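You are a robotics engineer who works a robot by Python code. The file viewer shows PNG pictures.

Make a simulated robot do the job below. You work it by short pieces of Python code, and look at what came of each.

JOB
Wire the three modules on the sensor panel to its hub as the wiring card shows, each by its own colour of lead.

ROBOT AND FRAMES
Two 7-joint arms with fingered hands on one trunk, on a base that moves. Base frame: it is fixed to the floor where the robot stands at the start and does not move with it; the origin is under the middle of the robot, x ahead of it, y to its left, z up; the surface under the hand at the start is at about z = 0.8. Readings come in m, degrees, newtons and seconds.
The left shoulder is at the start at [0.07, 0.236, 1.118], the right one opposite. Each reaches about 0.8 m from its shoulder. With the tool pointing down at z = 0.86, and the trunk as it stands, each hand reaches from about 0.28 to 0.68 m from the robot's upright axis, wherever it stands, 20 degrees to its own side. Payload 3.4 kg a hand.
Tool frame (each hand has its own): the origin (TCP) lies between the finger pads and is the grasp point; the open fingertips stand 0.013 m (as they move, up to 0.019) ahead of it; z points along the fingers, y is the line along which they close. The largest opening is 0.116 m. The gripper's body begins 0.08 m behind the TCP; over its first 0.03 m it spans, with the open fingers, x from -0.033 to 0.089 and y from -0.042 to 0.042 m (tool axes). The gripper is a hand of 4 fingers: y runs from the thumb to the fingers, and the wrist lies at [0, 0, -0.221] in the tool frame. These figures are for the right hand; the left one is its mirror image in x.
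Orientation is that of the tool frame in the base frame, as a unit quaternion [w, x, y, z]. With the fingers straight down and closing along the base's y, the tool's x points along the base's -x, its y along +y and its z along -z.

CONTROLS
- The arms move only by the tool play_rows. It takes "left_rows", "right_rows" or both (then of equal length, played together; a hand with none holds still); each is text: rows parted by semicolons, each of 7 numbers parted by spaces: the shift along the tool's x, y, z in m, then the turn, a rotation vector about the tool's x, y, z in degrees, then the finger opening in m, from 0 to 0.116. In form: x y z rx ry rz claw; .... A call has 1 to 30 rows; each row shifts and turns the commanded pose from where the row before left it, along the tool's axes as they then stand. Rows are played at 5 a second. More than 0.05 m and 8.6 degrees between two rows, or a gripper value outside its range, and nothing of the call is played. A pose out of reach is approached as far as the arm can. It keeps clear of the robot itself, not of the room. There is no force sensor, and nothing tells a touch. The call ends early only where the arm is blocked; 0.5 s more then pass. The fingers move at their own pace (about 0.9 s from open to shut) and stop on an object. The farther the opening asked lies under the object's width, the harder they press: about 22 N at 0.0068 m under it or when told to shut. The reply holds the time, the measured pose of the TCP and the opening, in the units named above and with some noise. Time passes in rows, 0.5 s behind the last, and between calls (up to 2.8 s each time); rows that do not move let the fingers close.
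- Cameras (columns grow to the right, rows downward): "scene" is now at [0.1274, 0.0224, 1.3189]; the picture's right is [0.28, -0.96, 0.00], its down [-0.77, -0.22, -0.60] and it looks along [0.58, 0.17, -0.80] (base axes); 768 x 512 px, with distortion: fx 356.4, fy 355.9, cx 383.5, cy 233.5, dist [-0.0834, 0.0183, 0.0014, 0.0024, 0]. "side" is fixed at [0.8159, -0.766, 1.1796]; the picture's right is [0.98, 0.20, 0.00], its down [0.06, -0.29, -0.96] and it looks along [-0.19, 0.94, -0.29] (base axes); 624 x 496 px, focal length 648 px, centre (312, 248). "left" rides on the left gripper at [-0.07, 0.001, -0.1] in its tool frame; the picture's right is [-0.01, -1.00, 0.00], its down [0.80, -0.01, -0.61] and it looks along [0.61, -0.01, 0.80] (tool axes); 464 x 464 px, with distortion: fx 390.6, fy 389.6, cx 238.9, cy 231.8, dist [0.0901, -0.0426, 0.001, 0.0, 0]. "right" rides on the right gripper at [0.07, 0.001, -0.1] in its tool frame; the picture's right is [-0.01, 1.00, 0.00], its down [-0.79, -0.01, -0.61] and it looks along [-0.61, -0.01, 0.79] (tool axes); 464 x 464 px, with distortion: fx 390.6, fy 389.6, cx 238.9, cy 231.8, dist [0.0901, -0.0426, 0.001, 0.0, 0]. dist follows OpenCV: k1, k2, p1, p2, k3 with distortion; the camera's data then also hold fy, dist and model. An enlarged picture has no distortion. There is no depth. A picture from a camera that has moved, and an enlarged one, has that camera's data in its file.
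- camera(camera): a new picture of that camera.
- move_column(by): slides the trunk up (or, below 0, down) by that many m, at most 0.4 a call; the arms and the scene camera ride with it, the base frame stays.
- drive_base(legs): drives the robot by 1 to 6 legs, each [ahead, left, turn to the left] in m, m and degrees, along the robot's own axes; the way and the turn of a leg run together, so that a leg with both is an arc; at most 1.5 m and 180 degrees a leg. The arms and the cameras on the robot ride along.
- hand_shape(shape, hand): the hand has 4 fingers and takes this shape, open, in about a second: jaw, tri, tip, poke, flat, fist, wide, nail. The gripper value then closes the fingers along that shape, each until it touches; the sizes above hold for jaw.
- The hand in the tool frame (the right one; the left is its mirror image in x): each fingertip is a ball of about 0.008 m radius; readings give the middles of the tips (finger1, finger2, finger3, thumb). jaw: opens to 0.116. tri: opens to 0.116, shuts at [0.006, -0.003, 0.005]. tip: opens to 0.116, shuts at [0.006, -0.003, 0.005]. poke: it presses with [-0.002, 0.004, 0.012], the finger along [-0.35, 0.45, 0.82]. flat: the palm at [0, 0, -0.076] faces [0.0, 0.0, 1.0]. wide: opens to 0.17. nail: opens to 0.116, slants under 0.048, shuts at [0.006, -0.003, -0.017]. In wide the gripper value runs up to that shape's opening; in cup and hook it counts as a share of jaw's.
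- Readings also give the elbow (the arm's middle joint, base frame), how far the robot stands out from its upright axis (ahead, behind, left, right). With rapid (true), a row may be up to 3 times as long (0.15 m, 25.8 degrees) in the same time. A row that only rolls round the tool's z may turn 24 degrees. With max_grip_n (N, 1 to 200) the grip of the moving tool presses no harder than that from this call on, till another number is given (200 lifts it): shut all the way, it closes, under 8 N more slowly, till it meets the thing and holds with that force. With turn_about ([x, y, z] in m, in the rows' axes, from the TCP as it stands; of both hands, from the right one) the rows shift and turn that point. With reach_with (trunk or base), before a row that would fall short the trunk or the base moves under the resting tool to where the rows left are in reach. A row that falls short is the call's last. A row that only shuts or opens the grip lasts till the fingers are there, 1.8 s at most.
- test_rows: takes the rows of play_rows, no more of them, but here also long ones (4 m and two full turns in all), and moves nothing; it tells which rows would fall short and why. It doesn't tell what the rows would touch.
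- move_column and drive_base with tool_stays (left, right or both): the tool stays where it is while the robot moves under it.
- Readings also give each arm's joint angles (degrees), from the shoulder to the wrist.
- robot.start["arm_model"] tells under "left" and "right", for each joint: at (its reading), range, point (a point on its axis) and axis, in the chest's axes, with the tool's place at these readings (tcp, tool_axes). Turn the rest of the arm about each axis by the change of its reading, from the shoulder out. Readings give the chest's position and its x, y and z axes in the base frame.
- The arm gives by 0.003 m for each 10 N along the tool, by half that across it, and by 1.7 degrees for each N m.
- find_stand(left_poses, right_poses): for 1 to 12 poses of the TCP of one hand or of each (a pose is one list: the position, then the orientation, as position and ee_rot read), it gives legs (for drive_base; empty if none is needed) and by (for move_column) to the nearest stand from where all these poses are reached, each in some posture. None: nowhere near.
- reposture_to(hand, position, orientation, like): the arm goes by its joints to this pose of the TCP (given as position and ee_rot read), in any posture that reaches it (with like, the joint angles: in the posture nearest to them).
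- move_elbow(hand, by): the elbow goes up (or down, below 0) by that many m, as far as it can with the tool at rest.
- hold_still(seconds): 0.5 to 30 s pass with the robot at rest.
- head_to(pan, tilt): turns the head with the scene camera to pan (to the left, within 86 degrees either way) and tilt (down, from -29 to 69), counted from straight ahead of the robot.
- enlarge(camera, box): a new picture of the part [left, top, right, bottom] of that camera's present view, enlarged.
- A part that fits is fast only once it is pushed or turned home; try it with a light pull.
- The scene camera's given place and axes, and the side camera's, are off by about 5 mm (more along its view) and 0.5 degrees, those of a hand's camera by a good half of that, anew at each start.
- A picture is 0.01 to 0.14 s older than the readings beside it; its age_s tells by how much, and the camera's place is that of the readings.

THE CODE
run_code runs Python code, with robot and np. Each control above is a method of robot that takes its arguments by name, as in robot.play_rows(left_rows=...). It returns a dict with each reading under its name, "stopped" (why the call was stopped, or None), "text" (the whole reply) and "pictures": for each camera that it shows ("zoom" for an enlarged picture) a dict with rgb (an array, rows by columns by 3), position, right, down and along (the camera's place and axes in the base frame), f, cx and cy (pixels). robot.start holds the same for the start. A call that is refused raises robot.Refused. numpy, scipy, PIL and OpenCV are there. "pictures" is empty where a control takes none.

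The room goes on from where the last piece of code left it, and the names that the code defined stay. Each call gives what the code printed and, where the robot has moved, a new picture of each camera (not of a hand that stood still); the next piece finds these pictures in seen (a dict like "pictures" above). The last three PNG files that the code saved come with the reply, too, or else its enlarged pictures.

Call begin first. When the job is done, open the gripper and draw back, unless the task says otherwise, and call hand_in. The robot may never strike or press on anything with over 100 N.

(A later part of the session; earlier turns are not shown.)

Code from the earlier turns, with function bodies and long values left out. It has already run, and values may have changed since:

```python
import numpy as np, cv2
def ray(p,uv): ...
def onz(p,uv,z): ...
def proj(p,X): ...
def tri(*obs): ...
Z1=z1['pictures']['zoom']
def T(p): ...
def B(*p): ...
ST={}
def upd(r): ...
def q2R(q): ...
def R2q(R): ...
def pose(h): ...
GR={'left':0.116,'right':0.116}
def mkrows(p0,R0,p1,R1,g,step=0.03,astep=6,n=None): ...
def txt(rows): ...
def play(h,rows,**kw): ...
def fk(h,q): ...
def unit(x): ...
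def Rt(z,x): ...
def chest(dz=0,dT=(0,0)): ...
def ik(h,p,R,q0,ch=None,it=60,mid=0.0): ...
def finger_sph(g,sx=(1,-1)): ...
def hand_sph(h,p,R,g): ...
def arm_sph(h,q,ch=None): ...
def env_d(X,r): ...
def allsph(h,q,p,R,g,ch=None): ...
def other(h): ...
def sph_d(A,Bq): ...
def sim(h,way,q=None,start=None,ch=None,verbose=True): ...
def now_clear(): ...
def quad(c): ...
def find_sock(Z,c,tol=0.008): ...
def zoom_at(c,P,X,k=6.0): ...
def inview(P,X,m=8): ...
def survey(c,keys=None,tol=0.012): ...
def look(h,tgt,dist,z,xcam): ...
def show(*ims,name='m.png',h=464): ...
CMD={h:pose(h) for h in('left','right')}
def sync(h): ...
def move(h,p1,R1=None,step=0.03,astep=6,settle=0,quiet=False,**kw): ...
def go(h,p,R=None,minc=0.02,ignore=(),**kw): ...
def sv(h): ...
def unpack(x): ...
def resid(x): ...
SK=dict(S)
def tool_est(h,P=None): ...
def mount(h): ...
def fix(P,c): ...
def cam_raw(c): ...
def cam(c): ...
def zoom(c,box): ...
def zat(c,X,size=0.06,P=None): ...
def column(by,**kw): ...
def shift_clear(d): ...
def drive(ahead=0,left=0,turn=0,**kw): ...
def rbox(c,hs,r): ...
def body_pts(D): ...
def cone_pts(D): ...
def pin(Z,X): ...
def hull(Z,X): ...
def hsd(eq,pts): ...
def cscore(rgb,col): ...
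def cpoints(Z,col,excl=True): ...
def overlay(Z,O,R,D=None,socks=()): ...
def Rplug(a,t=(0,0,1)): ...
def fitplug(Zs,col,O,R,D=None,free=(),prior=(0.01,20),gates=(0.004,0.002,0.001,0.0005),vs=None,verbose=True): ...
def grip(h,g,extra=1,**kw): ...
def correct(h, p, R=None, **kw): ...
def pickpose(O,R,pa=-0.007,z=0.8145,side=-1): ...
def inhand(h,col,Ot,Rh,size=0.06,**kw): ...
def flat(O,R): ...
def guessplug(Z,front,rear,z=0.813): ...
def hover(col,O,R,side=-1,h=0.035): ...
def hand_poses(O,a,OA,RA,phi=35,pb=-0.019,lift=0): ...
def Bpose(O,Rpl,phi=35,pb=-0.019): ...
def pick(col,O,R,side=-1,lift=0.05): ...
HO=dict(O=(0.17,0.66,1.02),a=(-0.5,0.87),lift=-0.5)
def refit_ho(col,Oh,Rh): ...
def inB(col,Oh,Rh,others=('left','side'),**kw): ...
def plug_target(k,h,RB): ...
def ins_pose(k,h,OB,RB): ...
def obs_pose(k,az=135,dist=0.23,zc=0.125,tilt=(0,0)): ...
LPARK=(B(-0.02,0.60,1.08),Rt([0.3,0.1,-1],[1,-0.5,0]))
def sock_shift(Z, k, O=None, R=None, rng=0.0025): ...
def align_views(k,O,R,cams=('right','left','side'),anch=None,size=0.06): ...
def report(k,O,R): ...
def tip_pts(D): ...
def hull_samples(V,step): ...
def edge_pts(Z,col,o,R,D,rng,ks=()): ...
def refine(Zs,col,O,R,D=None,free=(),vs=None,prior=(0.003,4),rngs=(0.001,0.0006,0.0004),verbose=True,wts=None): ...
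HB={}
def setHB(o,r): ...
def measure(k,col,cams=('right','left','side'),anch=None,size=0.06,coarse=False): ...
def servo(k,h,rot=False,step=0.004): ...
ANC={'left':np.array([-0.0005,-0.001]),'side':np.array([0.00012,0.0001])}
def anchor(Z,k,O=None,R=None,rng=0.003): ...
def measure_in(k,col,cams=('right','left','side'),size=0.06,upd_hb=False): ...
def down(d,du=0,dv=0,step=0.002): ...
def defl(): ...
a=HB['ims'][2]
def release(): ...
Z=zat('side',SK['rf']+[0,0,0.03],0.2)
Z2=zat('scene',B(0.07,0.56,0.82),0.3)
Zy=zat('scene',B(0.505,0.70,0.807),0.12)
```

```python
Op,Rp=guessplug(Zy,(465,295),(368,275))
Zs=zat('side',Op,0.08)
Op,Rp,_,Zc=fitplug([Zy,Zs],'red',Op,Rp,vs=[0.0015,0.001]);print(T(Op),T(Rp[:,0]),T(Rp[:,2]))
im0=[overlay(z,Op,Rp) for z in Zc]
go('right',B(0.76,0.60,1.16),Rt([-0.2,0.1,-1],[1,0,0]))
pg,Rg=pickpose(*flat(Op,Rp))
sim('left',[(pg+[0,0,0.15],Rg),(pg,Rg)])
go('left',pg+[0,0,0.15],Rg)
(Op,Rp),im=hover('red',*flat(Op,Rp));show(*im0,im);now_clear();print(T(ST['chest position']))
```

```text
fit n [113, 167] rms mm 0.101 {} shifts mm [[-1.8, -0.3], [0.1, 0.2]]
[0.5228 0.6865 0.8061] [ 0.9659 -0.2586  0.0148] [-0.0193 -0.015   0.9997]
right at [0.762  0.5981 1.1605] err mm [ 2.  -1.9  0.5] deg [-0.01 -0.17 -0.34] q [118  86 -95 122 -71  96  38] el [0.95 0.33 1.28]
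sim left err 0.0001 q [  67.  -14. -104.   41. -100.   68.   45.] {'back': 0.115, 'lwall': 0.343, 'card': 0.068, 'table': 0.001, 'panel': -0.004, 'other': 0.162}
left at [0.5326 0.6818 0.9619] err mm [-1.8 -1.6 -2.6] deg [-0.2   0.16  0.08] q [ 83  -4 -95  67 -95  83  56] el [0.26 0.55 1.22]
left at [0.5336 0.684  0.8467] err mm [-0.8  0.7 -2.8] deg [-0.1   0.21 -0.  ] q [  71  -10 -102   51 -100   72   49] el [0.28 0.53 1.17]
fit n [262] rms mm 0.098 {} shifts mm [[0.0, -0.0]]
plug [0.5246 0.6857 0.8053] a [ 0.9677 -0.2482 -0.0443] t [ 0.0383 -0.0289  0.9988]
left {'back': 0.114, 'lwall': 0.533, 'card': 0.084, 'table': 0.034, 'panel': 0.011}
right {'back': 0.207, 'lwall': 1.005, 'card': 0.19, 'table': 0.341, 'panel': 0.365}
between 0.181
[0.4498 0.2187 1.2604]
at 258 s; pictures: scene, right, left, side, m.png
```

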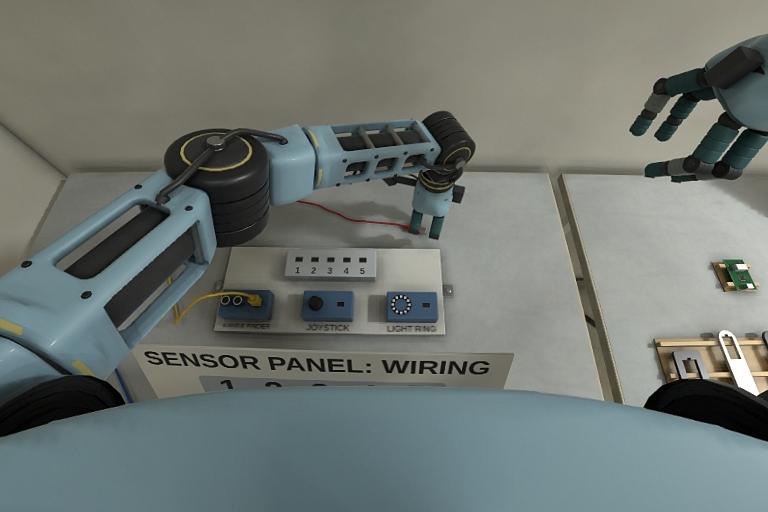

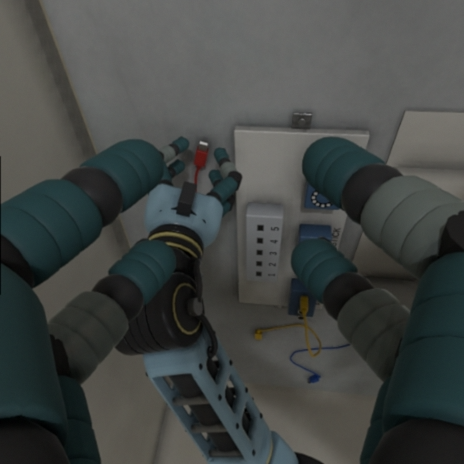

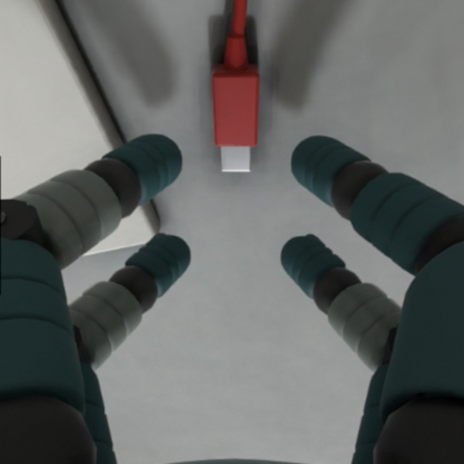

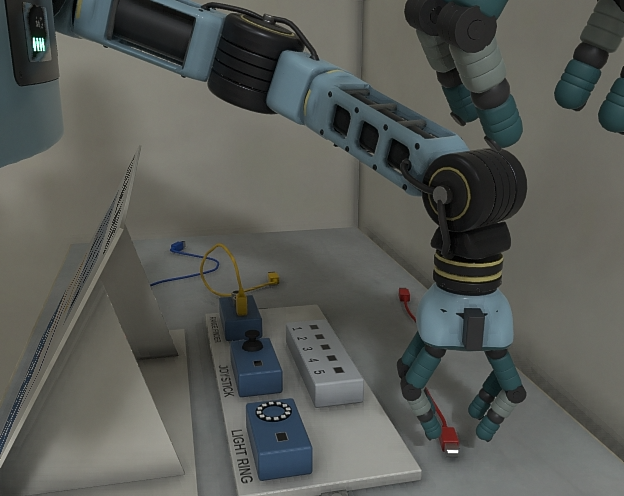

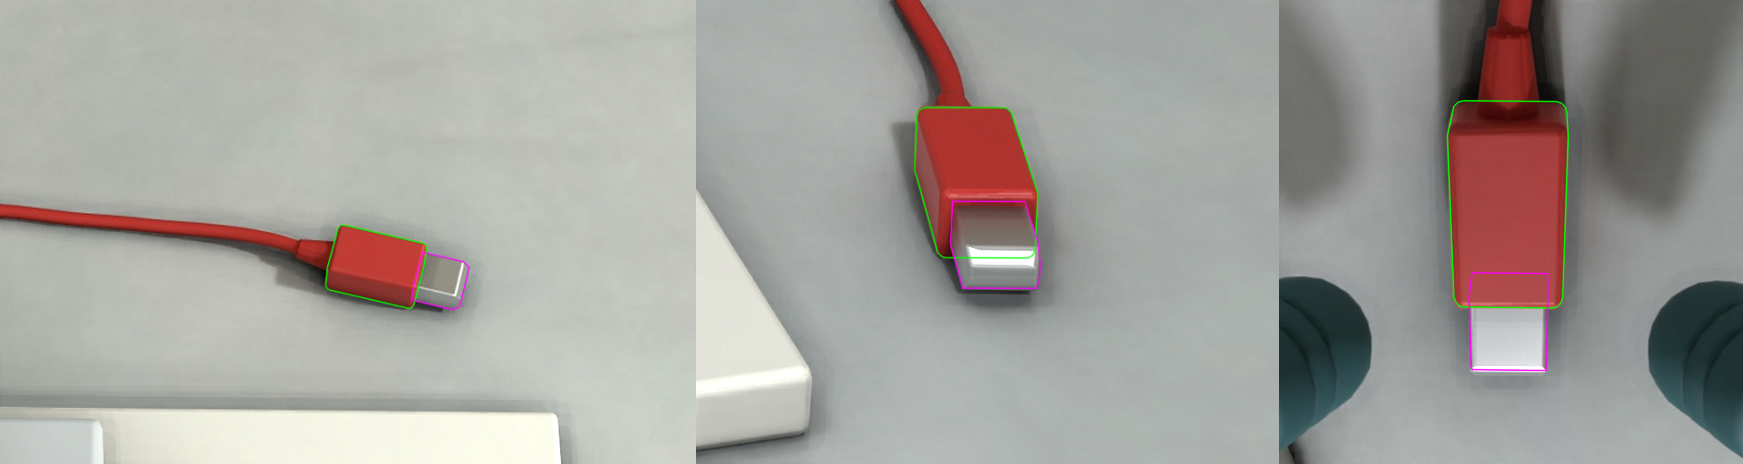

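```python
Ps=cam('side');corner=T(onz(Ps,(421,470),0.808));print('plate corner',corner)
pg,Rg=pickpose(Op,Rp)
tips=T(np.array([pg+Rg@[x,y,0.005] for x in(0.019,-0.019) for y in(0.024,-0.024)]));print(tips)
assert tips[:,1].min()-0.008>corner[1]+0.001
OA,RA,im=pick('red',Op,Rp);print(OA,RA[:,0],RA[:,2],ST['left_gripper_width']);show(im)
```

```text
plate corner [0.5535 0.6424 0.808 ]
[[0.5482 0.6549 0.8095]
 [0.5601 0.7014 0.8095]
 [0.5114 0.6643 0.8095]
 [0.5233 0.7108 0.8095]]
left now [0.5365 0.6821 0.8301] off mm [ 0.8 -0.7 -0.4] deg [-0.08 -0.28 -0.08]
left now [0.5345 0.6823 0.82  ] off mm [-1.3 -0.5  1.5] deg None
left width 0.0161 [[-0.0192, 0.0146, 0.0029], [0.0189, 0.0063, 0.0004], [0.0188, -0.0062, 0.001], [-0.0185, -0.0141, 0.0028]]
left width 0.0151 [[-0.0193, 0.0122, 0.0038], [0.019, 0.0061, 0.0008], [0.0188, -0.0045, -0.0002], [-0.0192, -0.0135, 0.0027]]
left at [0.5346 0.6815 0.8634] err mm [-1.3 -1.1 -2.8] deg [-0.17 -0.13  0.05] q [  73   -8 -101   55 -100   73   52] el [0.28 0.54 1.18]
fit n [189] rms mm 0.111 {} shifts mm [[0.0, -0.0]]
[-0.0089  0.0004  0.0078] [ 0.9999 -0.0021 -0.012 ] [-0.0119  0.0118 -0.9999] 0.0151
at 266 s; pictures: scene, left, side, m.png
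```

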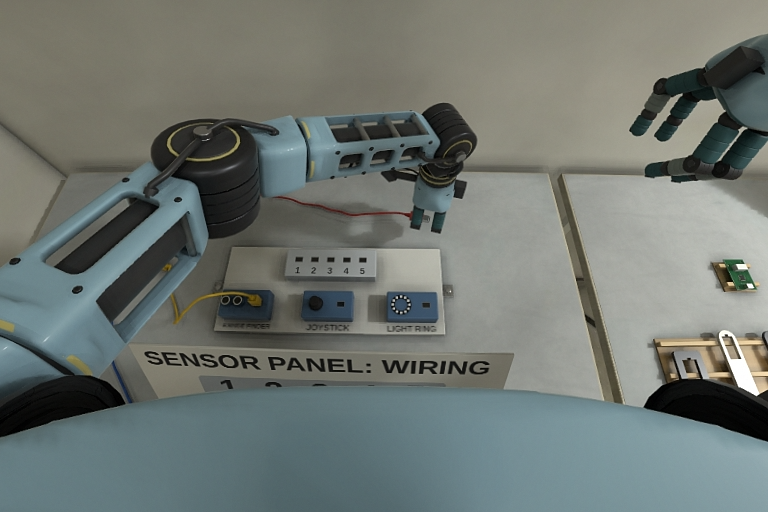

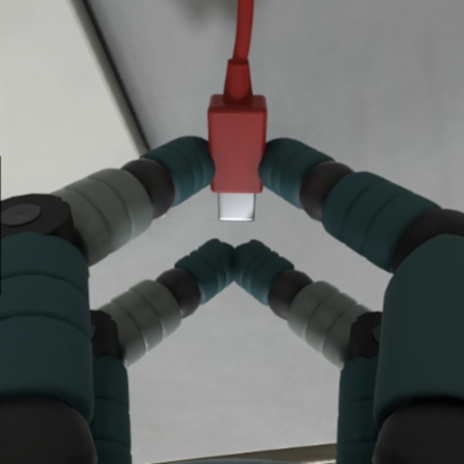

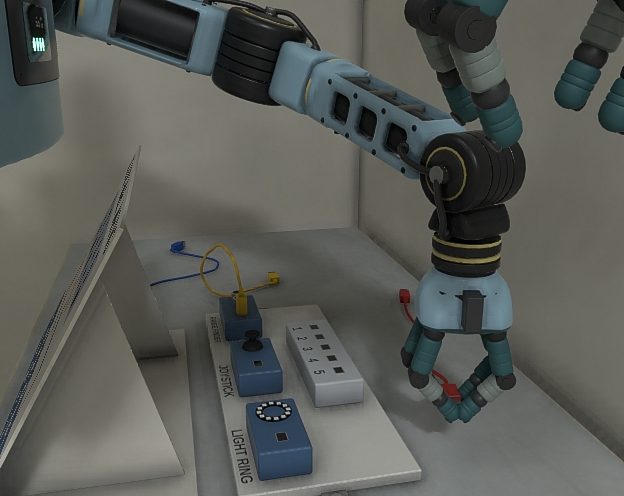

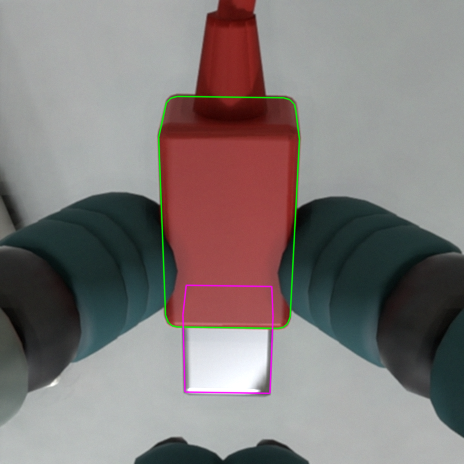

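```python
go('left',B(0.44,0.68,1.0),Rt([0,0,-1],[1,-0.2,0]),step=0.015,ignore=('panel',),minc=0.015)
column(0.07)
drive(-0.045,0.13)
go('left',B(0.26,0.56,1.12),Rt([0,0,-1],[1,-0.7,0]),step=0.012)
Z=zat('scene',B(0.15,0.74,0.81),0.3)
```

```text
left at [0.4387 0.6811 0.9979] err mm [-1.3  1.1 -2.1] deg [-0.31  0.1  -0.18] q [ 89  16 -95  88 -91  84  60] el [0.16 0.55 1.25]
col None [0.4496 0.2173 1.3275]
base None [0.3229 0.1749 1.3278] [0.2894, -0.222, 24.8]
left at [0.2578 0.5596 1.1175] err mm [-2.2 -0.4 -2.5] deg [ 0.31 -0.27  0.2 ] q [ 93  32 -91 115 -88  89  47] el [-0.04  0.48  1.34]
at 275 s; pictures: scene, right, left, side, 651_zoom.png
```

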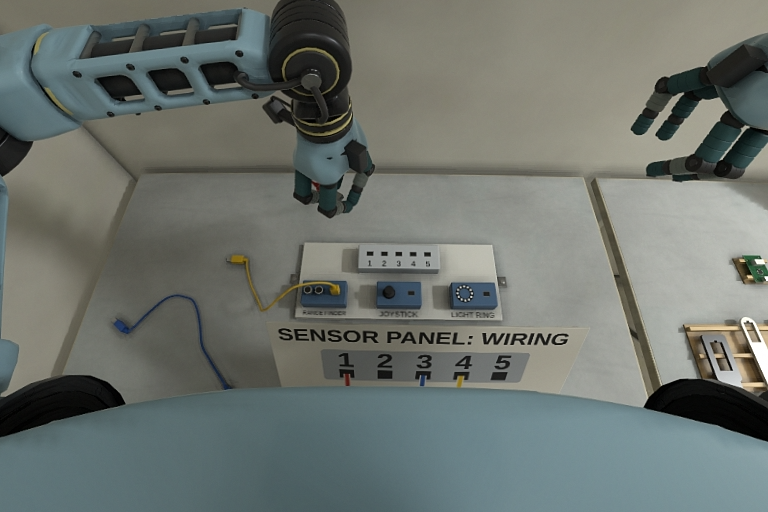

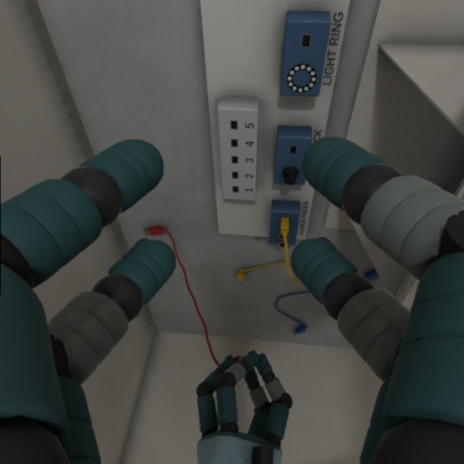

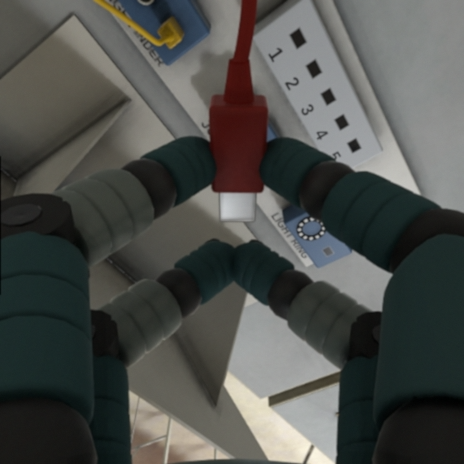

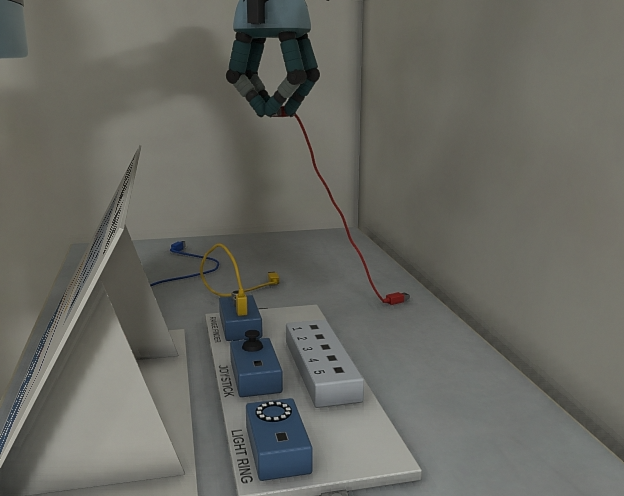

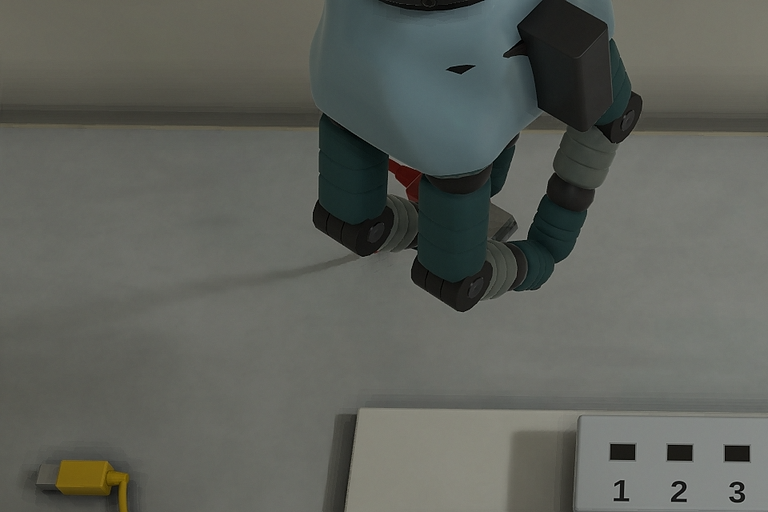

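```python
go('left',B(0.07,0.445,1.115),Rt([0,0,-1],[0.7,-1,0]),step=0.01,minc=0.025,settle=2)
Ps=cam('side');Z1=zoom('side',[290,220,450,347]);a=cam('scene');show(Z1,a)
```

```text
Traceback (most recent call last):
  File "code55", line 2, in <module>
    go('left',B(0.07,0.445,1.115),Rt([0,0,-1],[0.7,-1,0]),step=0.01,minc=0.025,settle=2)
    ~~^^^^^^^^^^^^^^^^^^^^^^^^^^^^^^^^^^^^^^^^^^^^^^^^^^^^^^^^^^^^^^^^^^^^^^^^^^^^^^^^^^
  File "code15", line 19, in go
    if bad or e>0.012: raise RuntimeError(f'unsafe {bad} err {e:.4f} q {q.round(0)}')
                       ^^^^^^^^^^^^^^^^^^^^^^^^^^^^^^^^^^^^^^^^^^^^^^^^^^^^^^^^^^^^^^
RuntimeError: unsafe {} err 0.0180 q [ 123.   82. -122.  144.  -83.   88.    5.]
at 275 s; pictures: none, as the robot has not moved
```

```python
go('left',B(0.10,0.54,1.11),Rt([0,0,-1],[0.6,-1,0]),step=0.01,minc=0.025)
go('left',B(-0.07,0.48,1.08),Rt([0,0,-1],[0.1,-1,0]),step=0.01,minc=0.025,settle=2)
Z1=zoom('side',[250,200,450,360]);a=cam('scene');show(Z1,a);now_clear()
```

```text
left at [0.098  0.5378 1.107 ] err mm [-2.  -2.2 -3. ] deg [-0.22 -0.24  0.33] q [ 90  67 -90 130 -90  90   4] el [-0.16  0.37  1.33]
left at [-0.072   0.4769  1.0787] err mm [-2.  -3.1 -1.3] deg [-0.24 -0.08  0.38] q [ 84 104 -90 132 -92  85 -56] el [-0.19  0.2   1.33]
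left {'back': 0.286, 'lwall': 0.13, 'card': 0.187, 'table': 0.266, 'panel': 0.292}
right {'back': 0.25, 'lwall': 0.874, 'card': 0.193, 'table': 0.409, 'panel': 0.381}
between 0.352
at 285 s; pictures: scene, left, side, m.png
```

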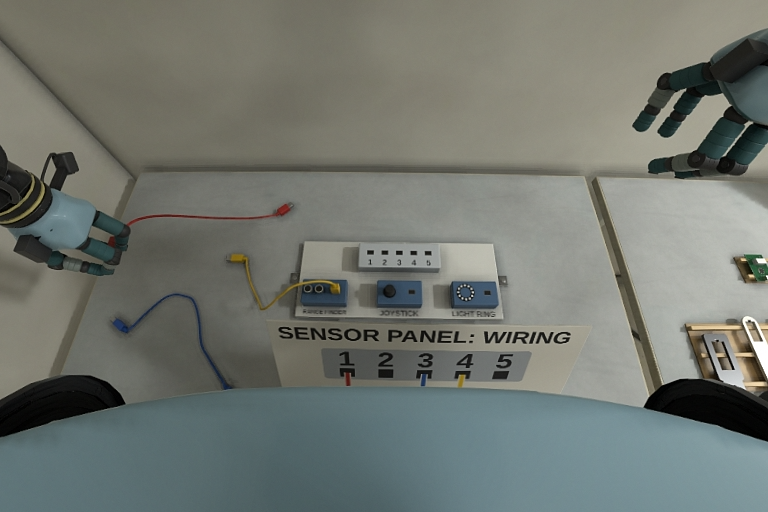

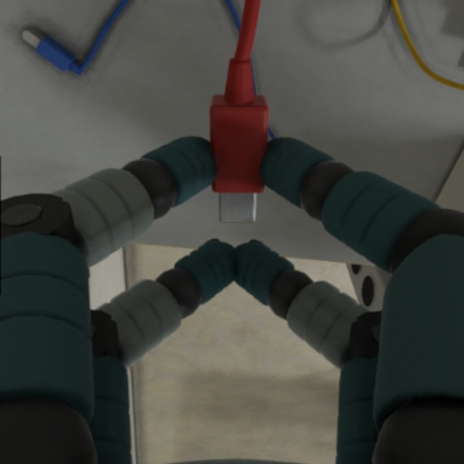

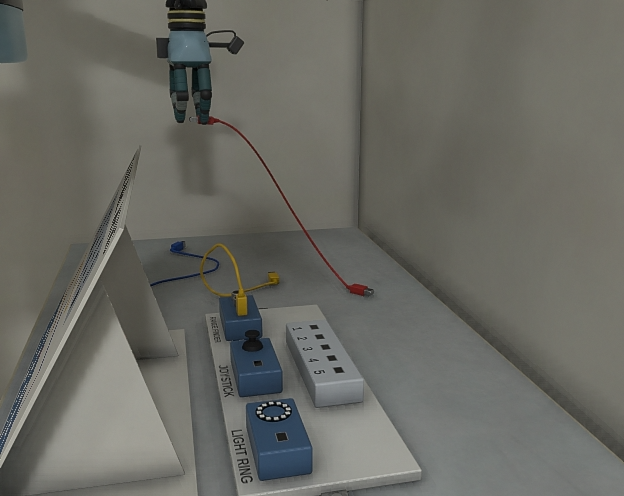

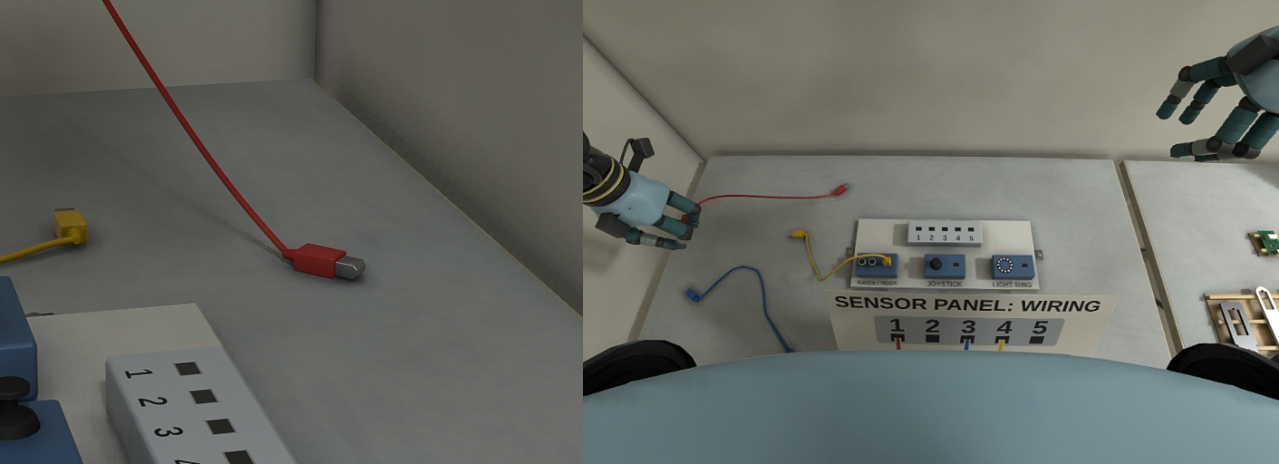

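```python
def to_handover(col,OA,RA,via=()):
    pl,wa,wb=hand_poses(HO['O'],HO['a'],OA,RA,lift=HO['lift'])
    for w in via: go('left',*w,step=0.015,astep=5)
    go('left',*wa,step=0.015,astep=5,settle=2)
def ho_near(col,OA,RA,via=None):
    OA,RA,im=inhand('left',col,OA,RA,prior=(0.003,10));print(OA,RA[:,0],RA[:,2])
    p,R=tool_est('left');Oh,Rh=p+R@OA,R@RA;pb_,Rb=Bpose(Oh,Rh)
    print('gap',round(sph_d(hand_sph('left',p,R,0.013),hand_sph('right',pb_,Rb,0.012)),4))
    if abs(GR['right']-0.036)>0.003:grip('right',0.036)
    for w in (via if via is not None else [(B(0.42,0.60,1.16),Rt([-0.4,0.1,-1],[0.5,1,0.]))]): go('right',*w)
    go('right',pb_-Rb[:,2]*0.06,Rb,settle=2)
    return Oh,Rh
to_handover('red',OA,RA,via=[(B(0.10,0.62,1.06),Rt([0,0,-1],[1,0.1,0]))])
column(-0.03,tool_stays='left')
Oh,Rh=ho_near('red',OA,RA)
Oh,Rh,ims=refit_ho('red',Oh,Rh);show(*ims)
```

```text
left at [0.0975 0.6192 1.0588] err mm [-2.5 -0.8 -1.2] deg [-0.07  0.09  0.04] q [ 83  56 -89 110 -95  87  59] el [-0.13  0.41  1.3 ]
left at [0.1585 0.662  1.0126] err mm [-0.9 -0.9 -2.9] deg [ 0.13 -0.1  -0.11] q [ 25  58 -63  87  10  44  66] el [-0.13  0.32  1.18]
col None [0.3206 0.1721 1.2935]
fit n [178] rms mm 0.081 {} shifts mm [[-0.0, -0.0]]
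[-0.0088  0.0003  0.0073] [ 0.9951  0.0198 -0.0971] [-0.0969 -0.0139 -0.9952]
gap 0.0032
right width 0.0337 [[0.0188, 0.0251, 0.0036], [-0.0186, 0.025, 0.0048], [-0.02, -0.0251, 0.0047], [0.018, -0.0249, 0.0053]]
right at [0.4212 0.5986 1.1589] err mm [ 1.2 -1.4 -1.1] deg [-0.03 -0.33 -0.05] q [108  55 -97 118 -72  71  -1] el [0.76 0.42 1.35]
right at [0.206  0.6036 1.0686] err mm [-0.5 -1.6 -2.2] deg [-0.06 -0.07 -0.15] q [ 104    8 -108  106 -110   59  -16] el [0.56 0.51 1.35]
fit n [118, 179, 94] rms mm 0.089 {} shifts mm [[0.1, -0.1], [1.3, 0.9], [1.0, 2.7]]
moved mm [1.4 1.2 1.5] deg [ 0.4  0.7 -0. ]
at 305 s; pictures: scene, right, left, side, m.png
```

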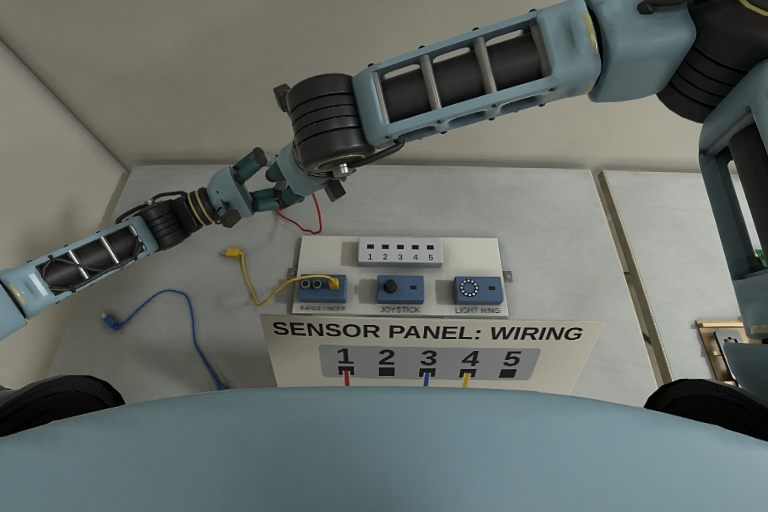

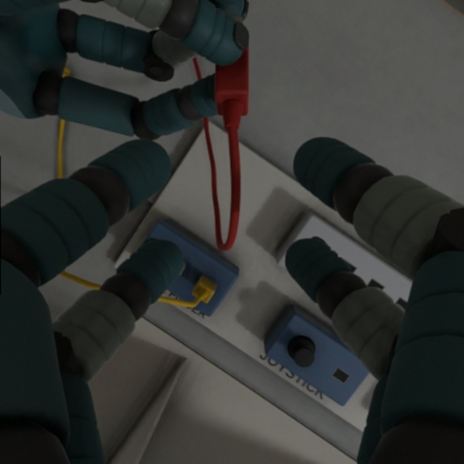

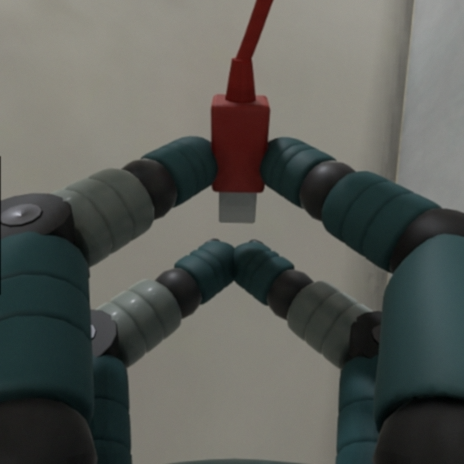

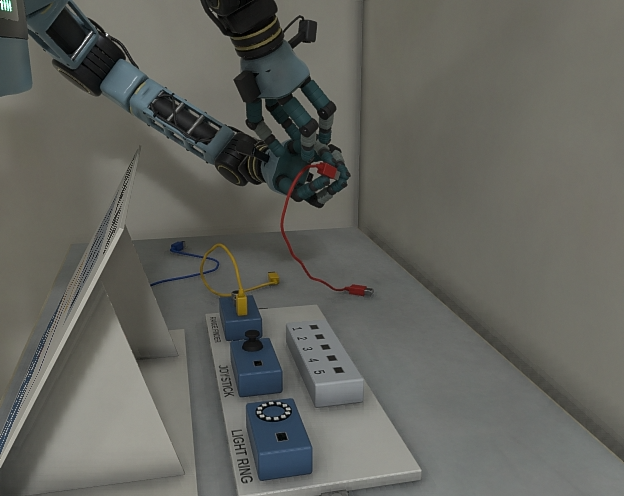

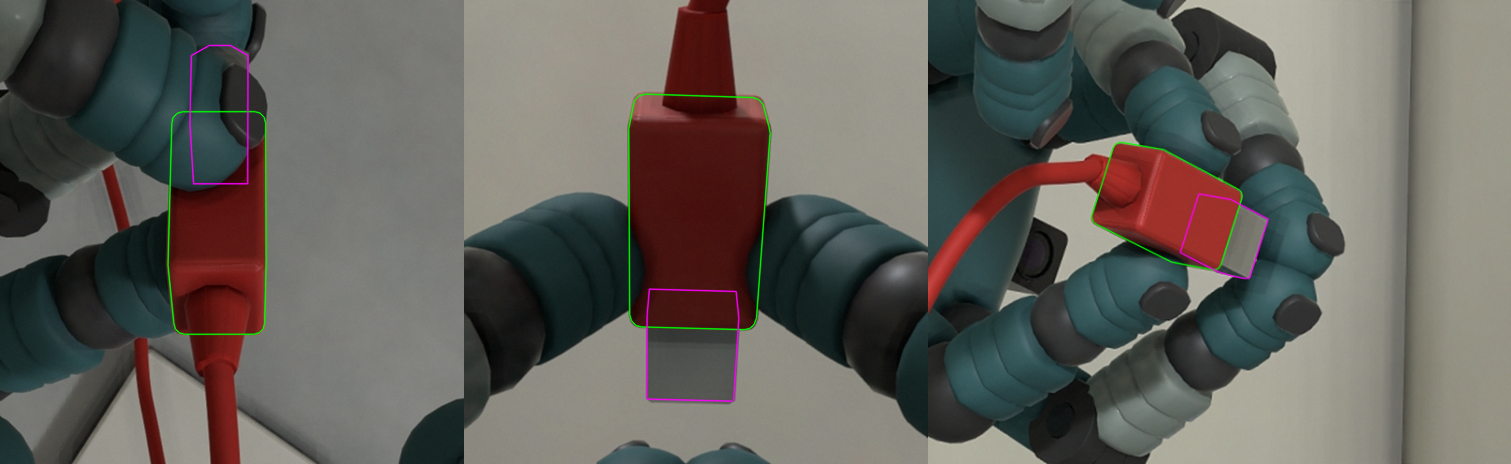

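```python
def ho_in(col,Oh,Rh,pb=-0.020):
    pb_,Rb=Bpose(Oh,Rh,pb=pb)
    correct('right',pb_-Rb[:,2]*0.03,Rb,step=0.01)
    Oh,Rh,ims=refit_ho(col,Oh,Rh);pb_,Rb=Bpose(Oh,Rh,pb=pb)
    correct('right',pb_-Rb[:,2]*0.004,step=0.008)
    correct('right',pb_,step=0.004)
    Z=zat('right',Oh-Rh[:,0]*0.01,0.07)
    return Oh,Rh,ims+[overlay(Z,Oh,Rh)]
def ho_close(col,Oh,Rh):
    grip('right',0.016,extra=0,max_grip_n=22);grip('right',0.005,extra=3)
    assert 0.007<ST['right_gripper_width']<0.0145
    grip('left',0.04,extra=2)
    pc,Rc=CMD['left']
    move('left',pc-Rc[:,2]*0.03,step=0.01);move('left',pc-Rc[:,2]*0.09,step=0.02,settle=1)
    Zs=[zat('right',Oh-Rh[:,0]*0.006,0.06),zat('left',Oh-Rh[:,0]*0.006,0.07)]
    o,r,_,Zc=fitplug(Zs,col,Oh,Rh,vs=[1e-5,0.001],prior=(0.003,4),gates=(0.003,0.0015,0.0008))
    o,r,_,Zc=refine(Zs,col,o,r,vs=[1e-5,0.001],prior=(0.002,3),rngs=(0.0015,0.001,0.0006,0.0004));setHB(o,r)
    print('OB',HB['O'],'a',HB['R'][:,0],'t',HB['R'][:,2],'pinch in plug',(HB['R'].T@([0.019,0,0.004]-HB['O'])*1000).round(1))
    return [overlay(z,o,r) for z in Zc]
Oh,Rh,ims=ho_in('red',Oh,Rh)
ims2=ho_close('red',Oh,Rh);show(ims[-1],*ims2)
```

```text
right now [0.1952 0.6167 1.0434] off mm [-0.7  0.8 -0.2] deg [-0.09 -0.23  0.21]
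fit n [106, 180, 53] rms mm 0.107 {} shifts mm [[0.4, -0.2], [2.4, 1.0], [0.8, 3.9]]
moved mm [0.4 1.2 0.2] deg [-0.4  0.2  0.2]
right now [0.1896 0.6248 1.02  ] off mm [ 1.3 -1.4  0.1] deg None
right now [0.1884 0.629  1.0175] off mm [1.2 1.2 1.1] deg None
right width 0.0172 [[0.0195, 0.0153, 0.004], [-0.019, 0.0157, 0.0035], [-0.0192, -0.0149, 0.0043], [0.0179, -0.0162, 0.0038]]
right width 0.0106 [[0.0184, 0.0111, 0.0027], [-0.019, 0.0052, 0.0005], [-0.0185, -0.0046, 0.0006], [0.0185, -0.0118, 0.0045]]
left width 0.0391 [[-0.0182, 0.0282, 0.0053], [0.0195, 0.028, 0.0048], [0.0199, -0.0272, 0.0045], [-0.019, -0.0281, 0.0053]]
left at [0.1329 0.6484 1.0123] err mm [-0.1  0.9 -0. ] deg [-0.16 -0.01 -0.02] q [ 24  66 -62  94  13  44  67] el [-0.16  0.3   1.18]
left at [0.0817 0.6196 1.0127] err mm [0.8 1.6 1.6] deg [-0.16 -0.01 -0.02] q [ 19  74 -61  93  16  53  64] el [-0.17  0.28  1.2 ]
fit n [294, 136] rms mm 0.295 {} shifts mm [[0.0, -0.0], [-0.1, -1.7]]
refine n [(116, 39), (31, 43)] med mm 0.033 {} shifts [[0.0, -0.0], [0.48, -0.24]]
OB [ 0.0308 -0.0007  0.0161] a [ 0.5804 -0.0151  0.8142] t [-0.0168 -0.9998 -0.0065] pinch in plug [-16.7   2.6  -0.4]
at 316 s; pictures: scene, right, left, side, m.png
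```

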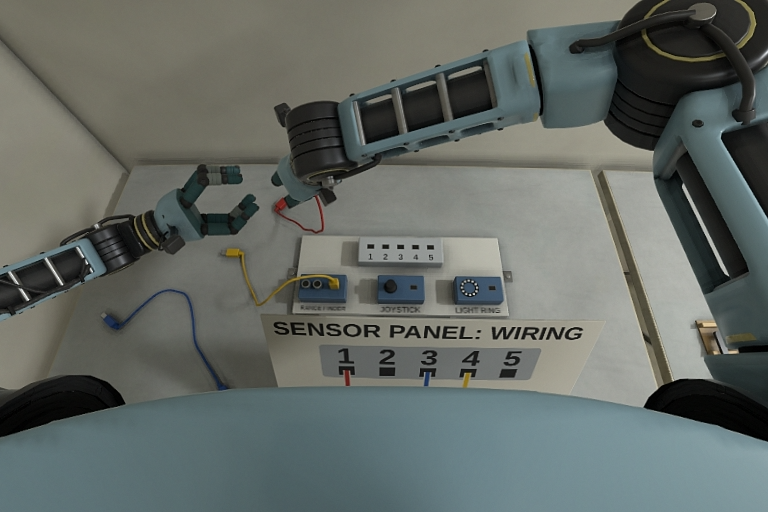

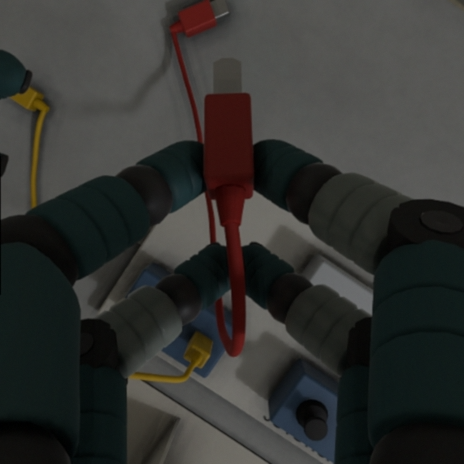

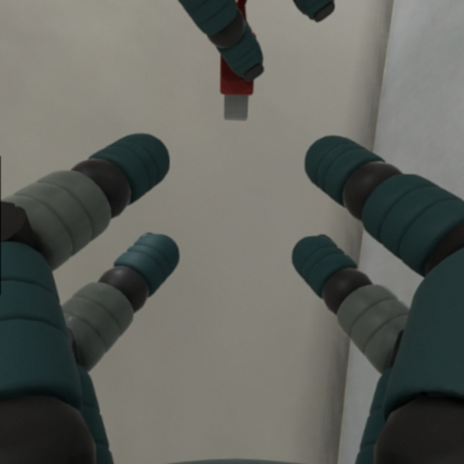

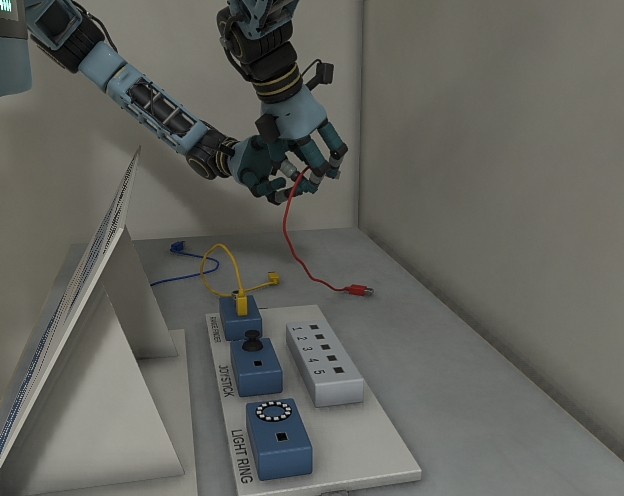

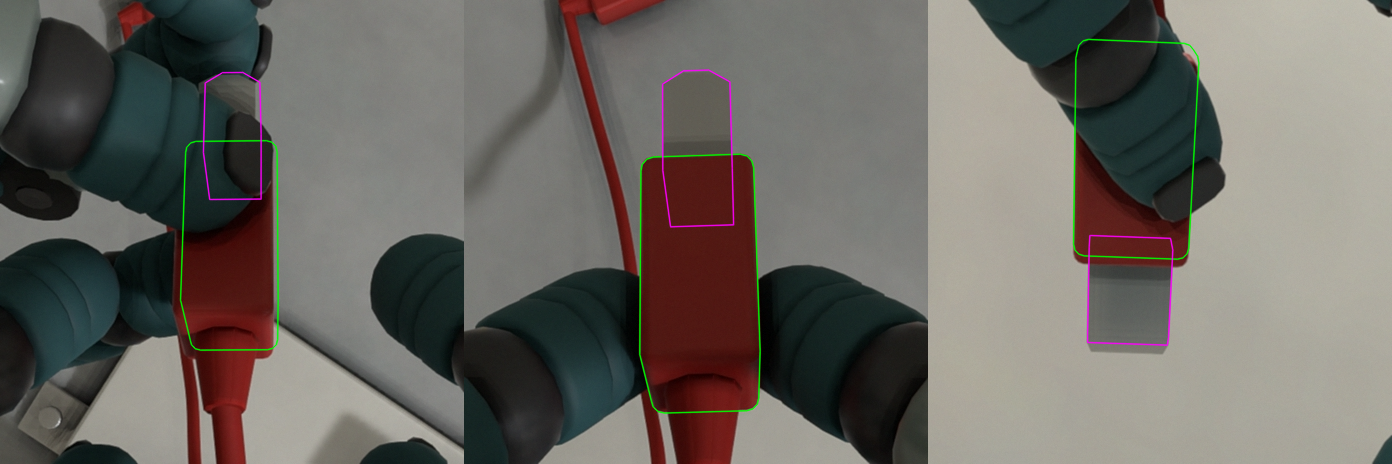

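```python
def elbow_up(h,zt):
    d=zt-ST[h+'_elbow'][2]
    if d>0.015: r=upd(robot.move_elbow(hand=h,by=float(d)));print('elbow',h,r['stopped'],T(ST[h+'_elbow']))
go('left',B(0.0,0.62,1.07));go('left',*LPARK)
wi=ins_pose('h1',0.015,HB['O'],HB['R'])
go('right',B(0.26,0.62,1.04),wi[1],step=0.012,astep=5,settle=1)
elbow_up('right',1.29)
go('right',wi[0]+[0,0,0.04],wi[1],step=0.015)
go('right',*wi,step=0.01,minc=0.015,settle=1);now_clear()
wo=obs_pose('h1',az=110,dist=0.205,zc=0.13);print(T(wo[0]))
grip('left',0.116)
go('left',wo[0]+B(-0.06,-0.01,0.16),wo[1]);now_clear()
sim('left',[(wo[0]+[0,0,0.07],wo[1]),wo])
```

```text
left at [0.0016 0.6188 1.0724] err mm [ 1.6 -1.2  2.4] deg [-0.22  0.05 -0.15] q [ 20  85 -58  91  18  63  73] el [-0.19  0.27  1.25]
left at [-0.0201  0.6006  1.0811] err mm [-0.1  0.6  1.1] deg [-0.45  0.15  0.27] q [ 52  83 -50 111 -81  82  -2] el [-0.19  0.29  1.28]
right at [0.2609 0.6202 1.0393] err mm [ 0.9  0.2 -0.7] deg [-0.03 -0.23  0.08] q [ 83  30 -95  99 -83  50  65] el [0.66 0.49 1.27]
elbow right None [0.6596 0.4933 1.2812]
right at [0.2775 0.6054 0.9438] err mm [3.2 3.4 2.1] deg [-0.06 -0.12  0.19] q [  78   30 -106   96  -86   37   61] el [0.66 0.49 1.24]
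right at [0.2749 0.6019 0.9009] err mm [ 0.6 -0.2 -0.8] deg [-0.06 -0.12  0.19] q [  74   27 -108   91  -86   33   57] el [0.65 0.49 1.21]
left {'back': 0.199, 'lwall': 0.131, 'card': 0.225, 'table': 0.258, 'panel': 0.264}
right {'back': 0.204, 'lwall': 0.626, 'card': 0.104, 'table': 0.078, 'panel': 0.036}
between 0.285
[0.2448 0.7276 0.8725]
left width 0.1154 [[-0.0191, 0.0668, 0.0051], [0.0191, 0.0658, 0.0049], [0.0197, -0.0664, 0.0051], [-0.0185, -0.0656, 0.005]]
left at [0.1841 0.7198 1.0339] err mm [-0.7  2.3  1.4] deg [-0.46  0.02  0.16] q [  71   25  -68   76 -110   98  -24] el [-0.01  0.48  1.23]
left {'back': 0.047, 'lwall': 0.307, 'card': 0.171, 'table': 0.221, 'panel': 0.184}
right {'back': 0.203, 'lwall': 0.629, 'card': 0.105, 'table': 0.077, 'panel': 0.035}
between 0.099
sim left err 0.0000 q [  61.    6.  -76.   46. -118.   77.  -31.] {'back': 0.04, 'lwall': 0.319, 'card': 0.093, 'table': 0.06, 'panel': 0.05, 'other': 0.04}
at 338 s; pictures: scene, right, left, side
```

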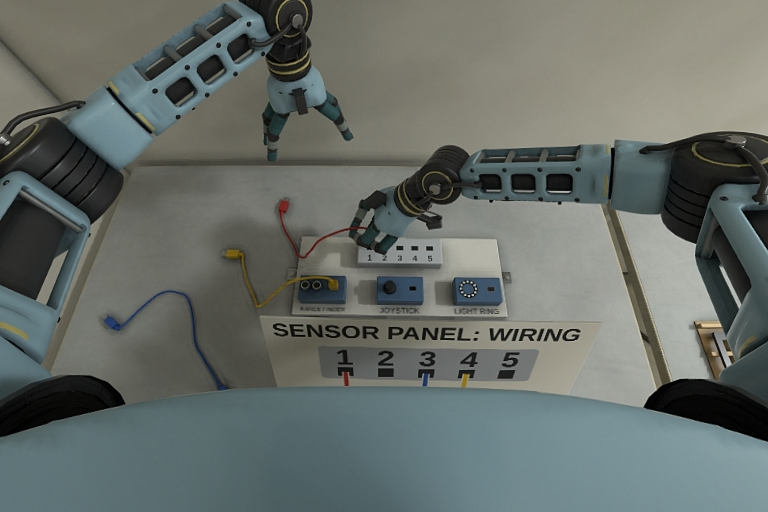

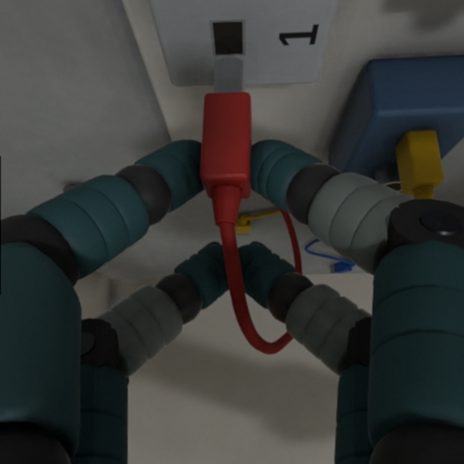

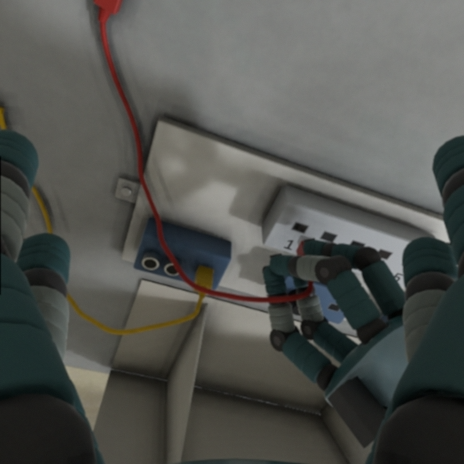

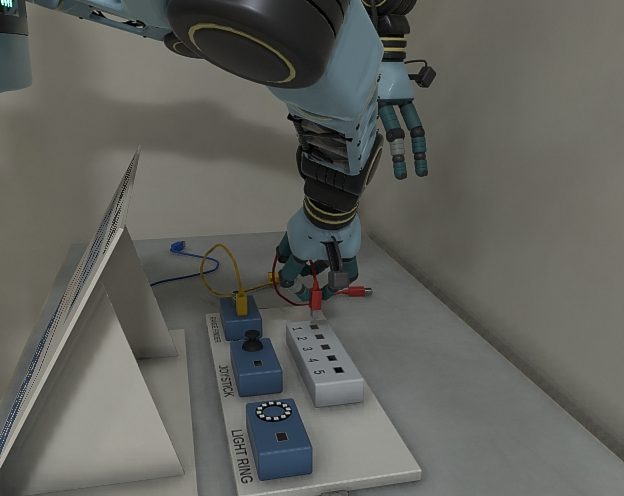

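```python
go('left',wo[0]+[0,0,0.07],wo[1]);go('left',*wo,settle=2)
def measure(k,col,cams=('right','left','side'),size=0.06,coarse=False,keep=False):
    p,R=tool_est('right');O,Rp_=p+R@HB['O'],R@HB['R'];Zs=[];vs=[]
    for c in cams:
        Z=zat(c,(O+SK[k])/2,size)
        if keep and c!='right':
            s=ANC[c];Zs.append(dict(Z,position=Z['position']-Z['right']*s[0]-Z['down']*s[1]))
        else: Zs.append(anchor(Z,k,O,Rp_))
    if coarse: O,Rp_,_,_=fitplug(Zs,col,O,Rp_,vs=[0.0001]*len(Zs),prior=(0.003,1),gates=(0.003,0.0015,0.0008),verbose=False)
    o,r,_,Zc=refine(Zs,col,O,Rp_,prior=(0.002,2),rngs=(0.0012,0.0008,0.0005,0.0004))
    report(k,o,r);setHB(o,r);HB['ims']=[overlay(z,o,r,socks=[k]) for z in Zc];return o,r
measure('h1','red',coarse=True);show(*HB['ims'],name='m1.png')
servo('h1',0.009,rot=True);measure('h1','red',coarse=True)
servo('h1',0.004);measure('h1','red');show(*HB['ims'],name='m2.png')
```

```text
left at [0.2465 0.727  0.9446] err mm [ 1.7 -0.6  2.1] deg [-0.22  0.12  0.27] q [  66   12  -74   60 -115   87  -25] el [0.05 0.49 1.19]
left at [0.2451 0.7249 0.873 ] err mm [ 0.3 -2.7  0.5] deg [-0.22  0.12  0.27] q [  61    8  -77   49 -117   78  -29] el [0.07 0.48 1.17]
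   right h1 shift mm [-0.87 -0.64] score 0.3 [14, 14, 14, 6]
   left h1 shift mm [-0.2  0.2] score 0.3 [14, 14, 14, 14]
   side h1 shift mm [0.07 0.06] score 0.29 [14, 14, 14, 14]
refine n [(95, 38), (62, 52), (62, 36)] med mm 0.059 {} shifts [[-0.03, -0.14], [-0.07, 0.05], [0.03, -0.09]]
tip-socket mm (u,v,z) [ 3.63 -0.45 14.3 ] lean deg (tip toward u,v) [ 1.4 -2.4] yaw 1.8
   right h1 shift mm [-0.93  0.49] score 0.29 [14, 14, 14, 14]
   left h1 shift mm [-0.32  0.37] score 0.27 [14, 14, 14, 14]
   side h1 shift mm [0.08 0.08] score 0.22 [14, 14, 14, 14]
refine n [(89, 42), (68, 52), (66, 33)] med mm 0.047 {} shifts [[0.0, -0.01], [-0.03, 0.02], [0.03, -0.01]]
tip-socket mm (u,v,z) [-1.89 -0.27  8.8 ] lean deg (tip toward u,v) [-0.2  0.1] yaw -0.2
   right h1 shift mm [ 0.38 -0.02] score 0.21 [4, 14, 14, 0]
   left h1 shift mm [-0.42  0.66] score 0.23 [2, 14, 14, 14]
   side h1 shift mm [0.21 0.29] score 0.22 [14, 14, 10, 0]
refine n [(108, 42), (70, 34), (69, 32)] med mm 0.058 {} shifts [[0.03, -0.11], [-0.22, 0.17], [0.21, 0.08]]
tip-socket mm (u,v,z) [ 1.37 -0.54  4.09] lean deg (tip toward u,v) [-0.2  0.6] yaw -1.2
at 344 s; pictures: scene, right, left, side, m1.png, m2.png
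```

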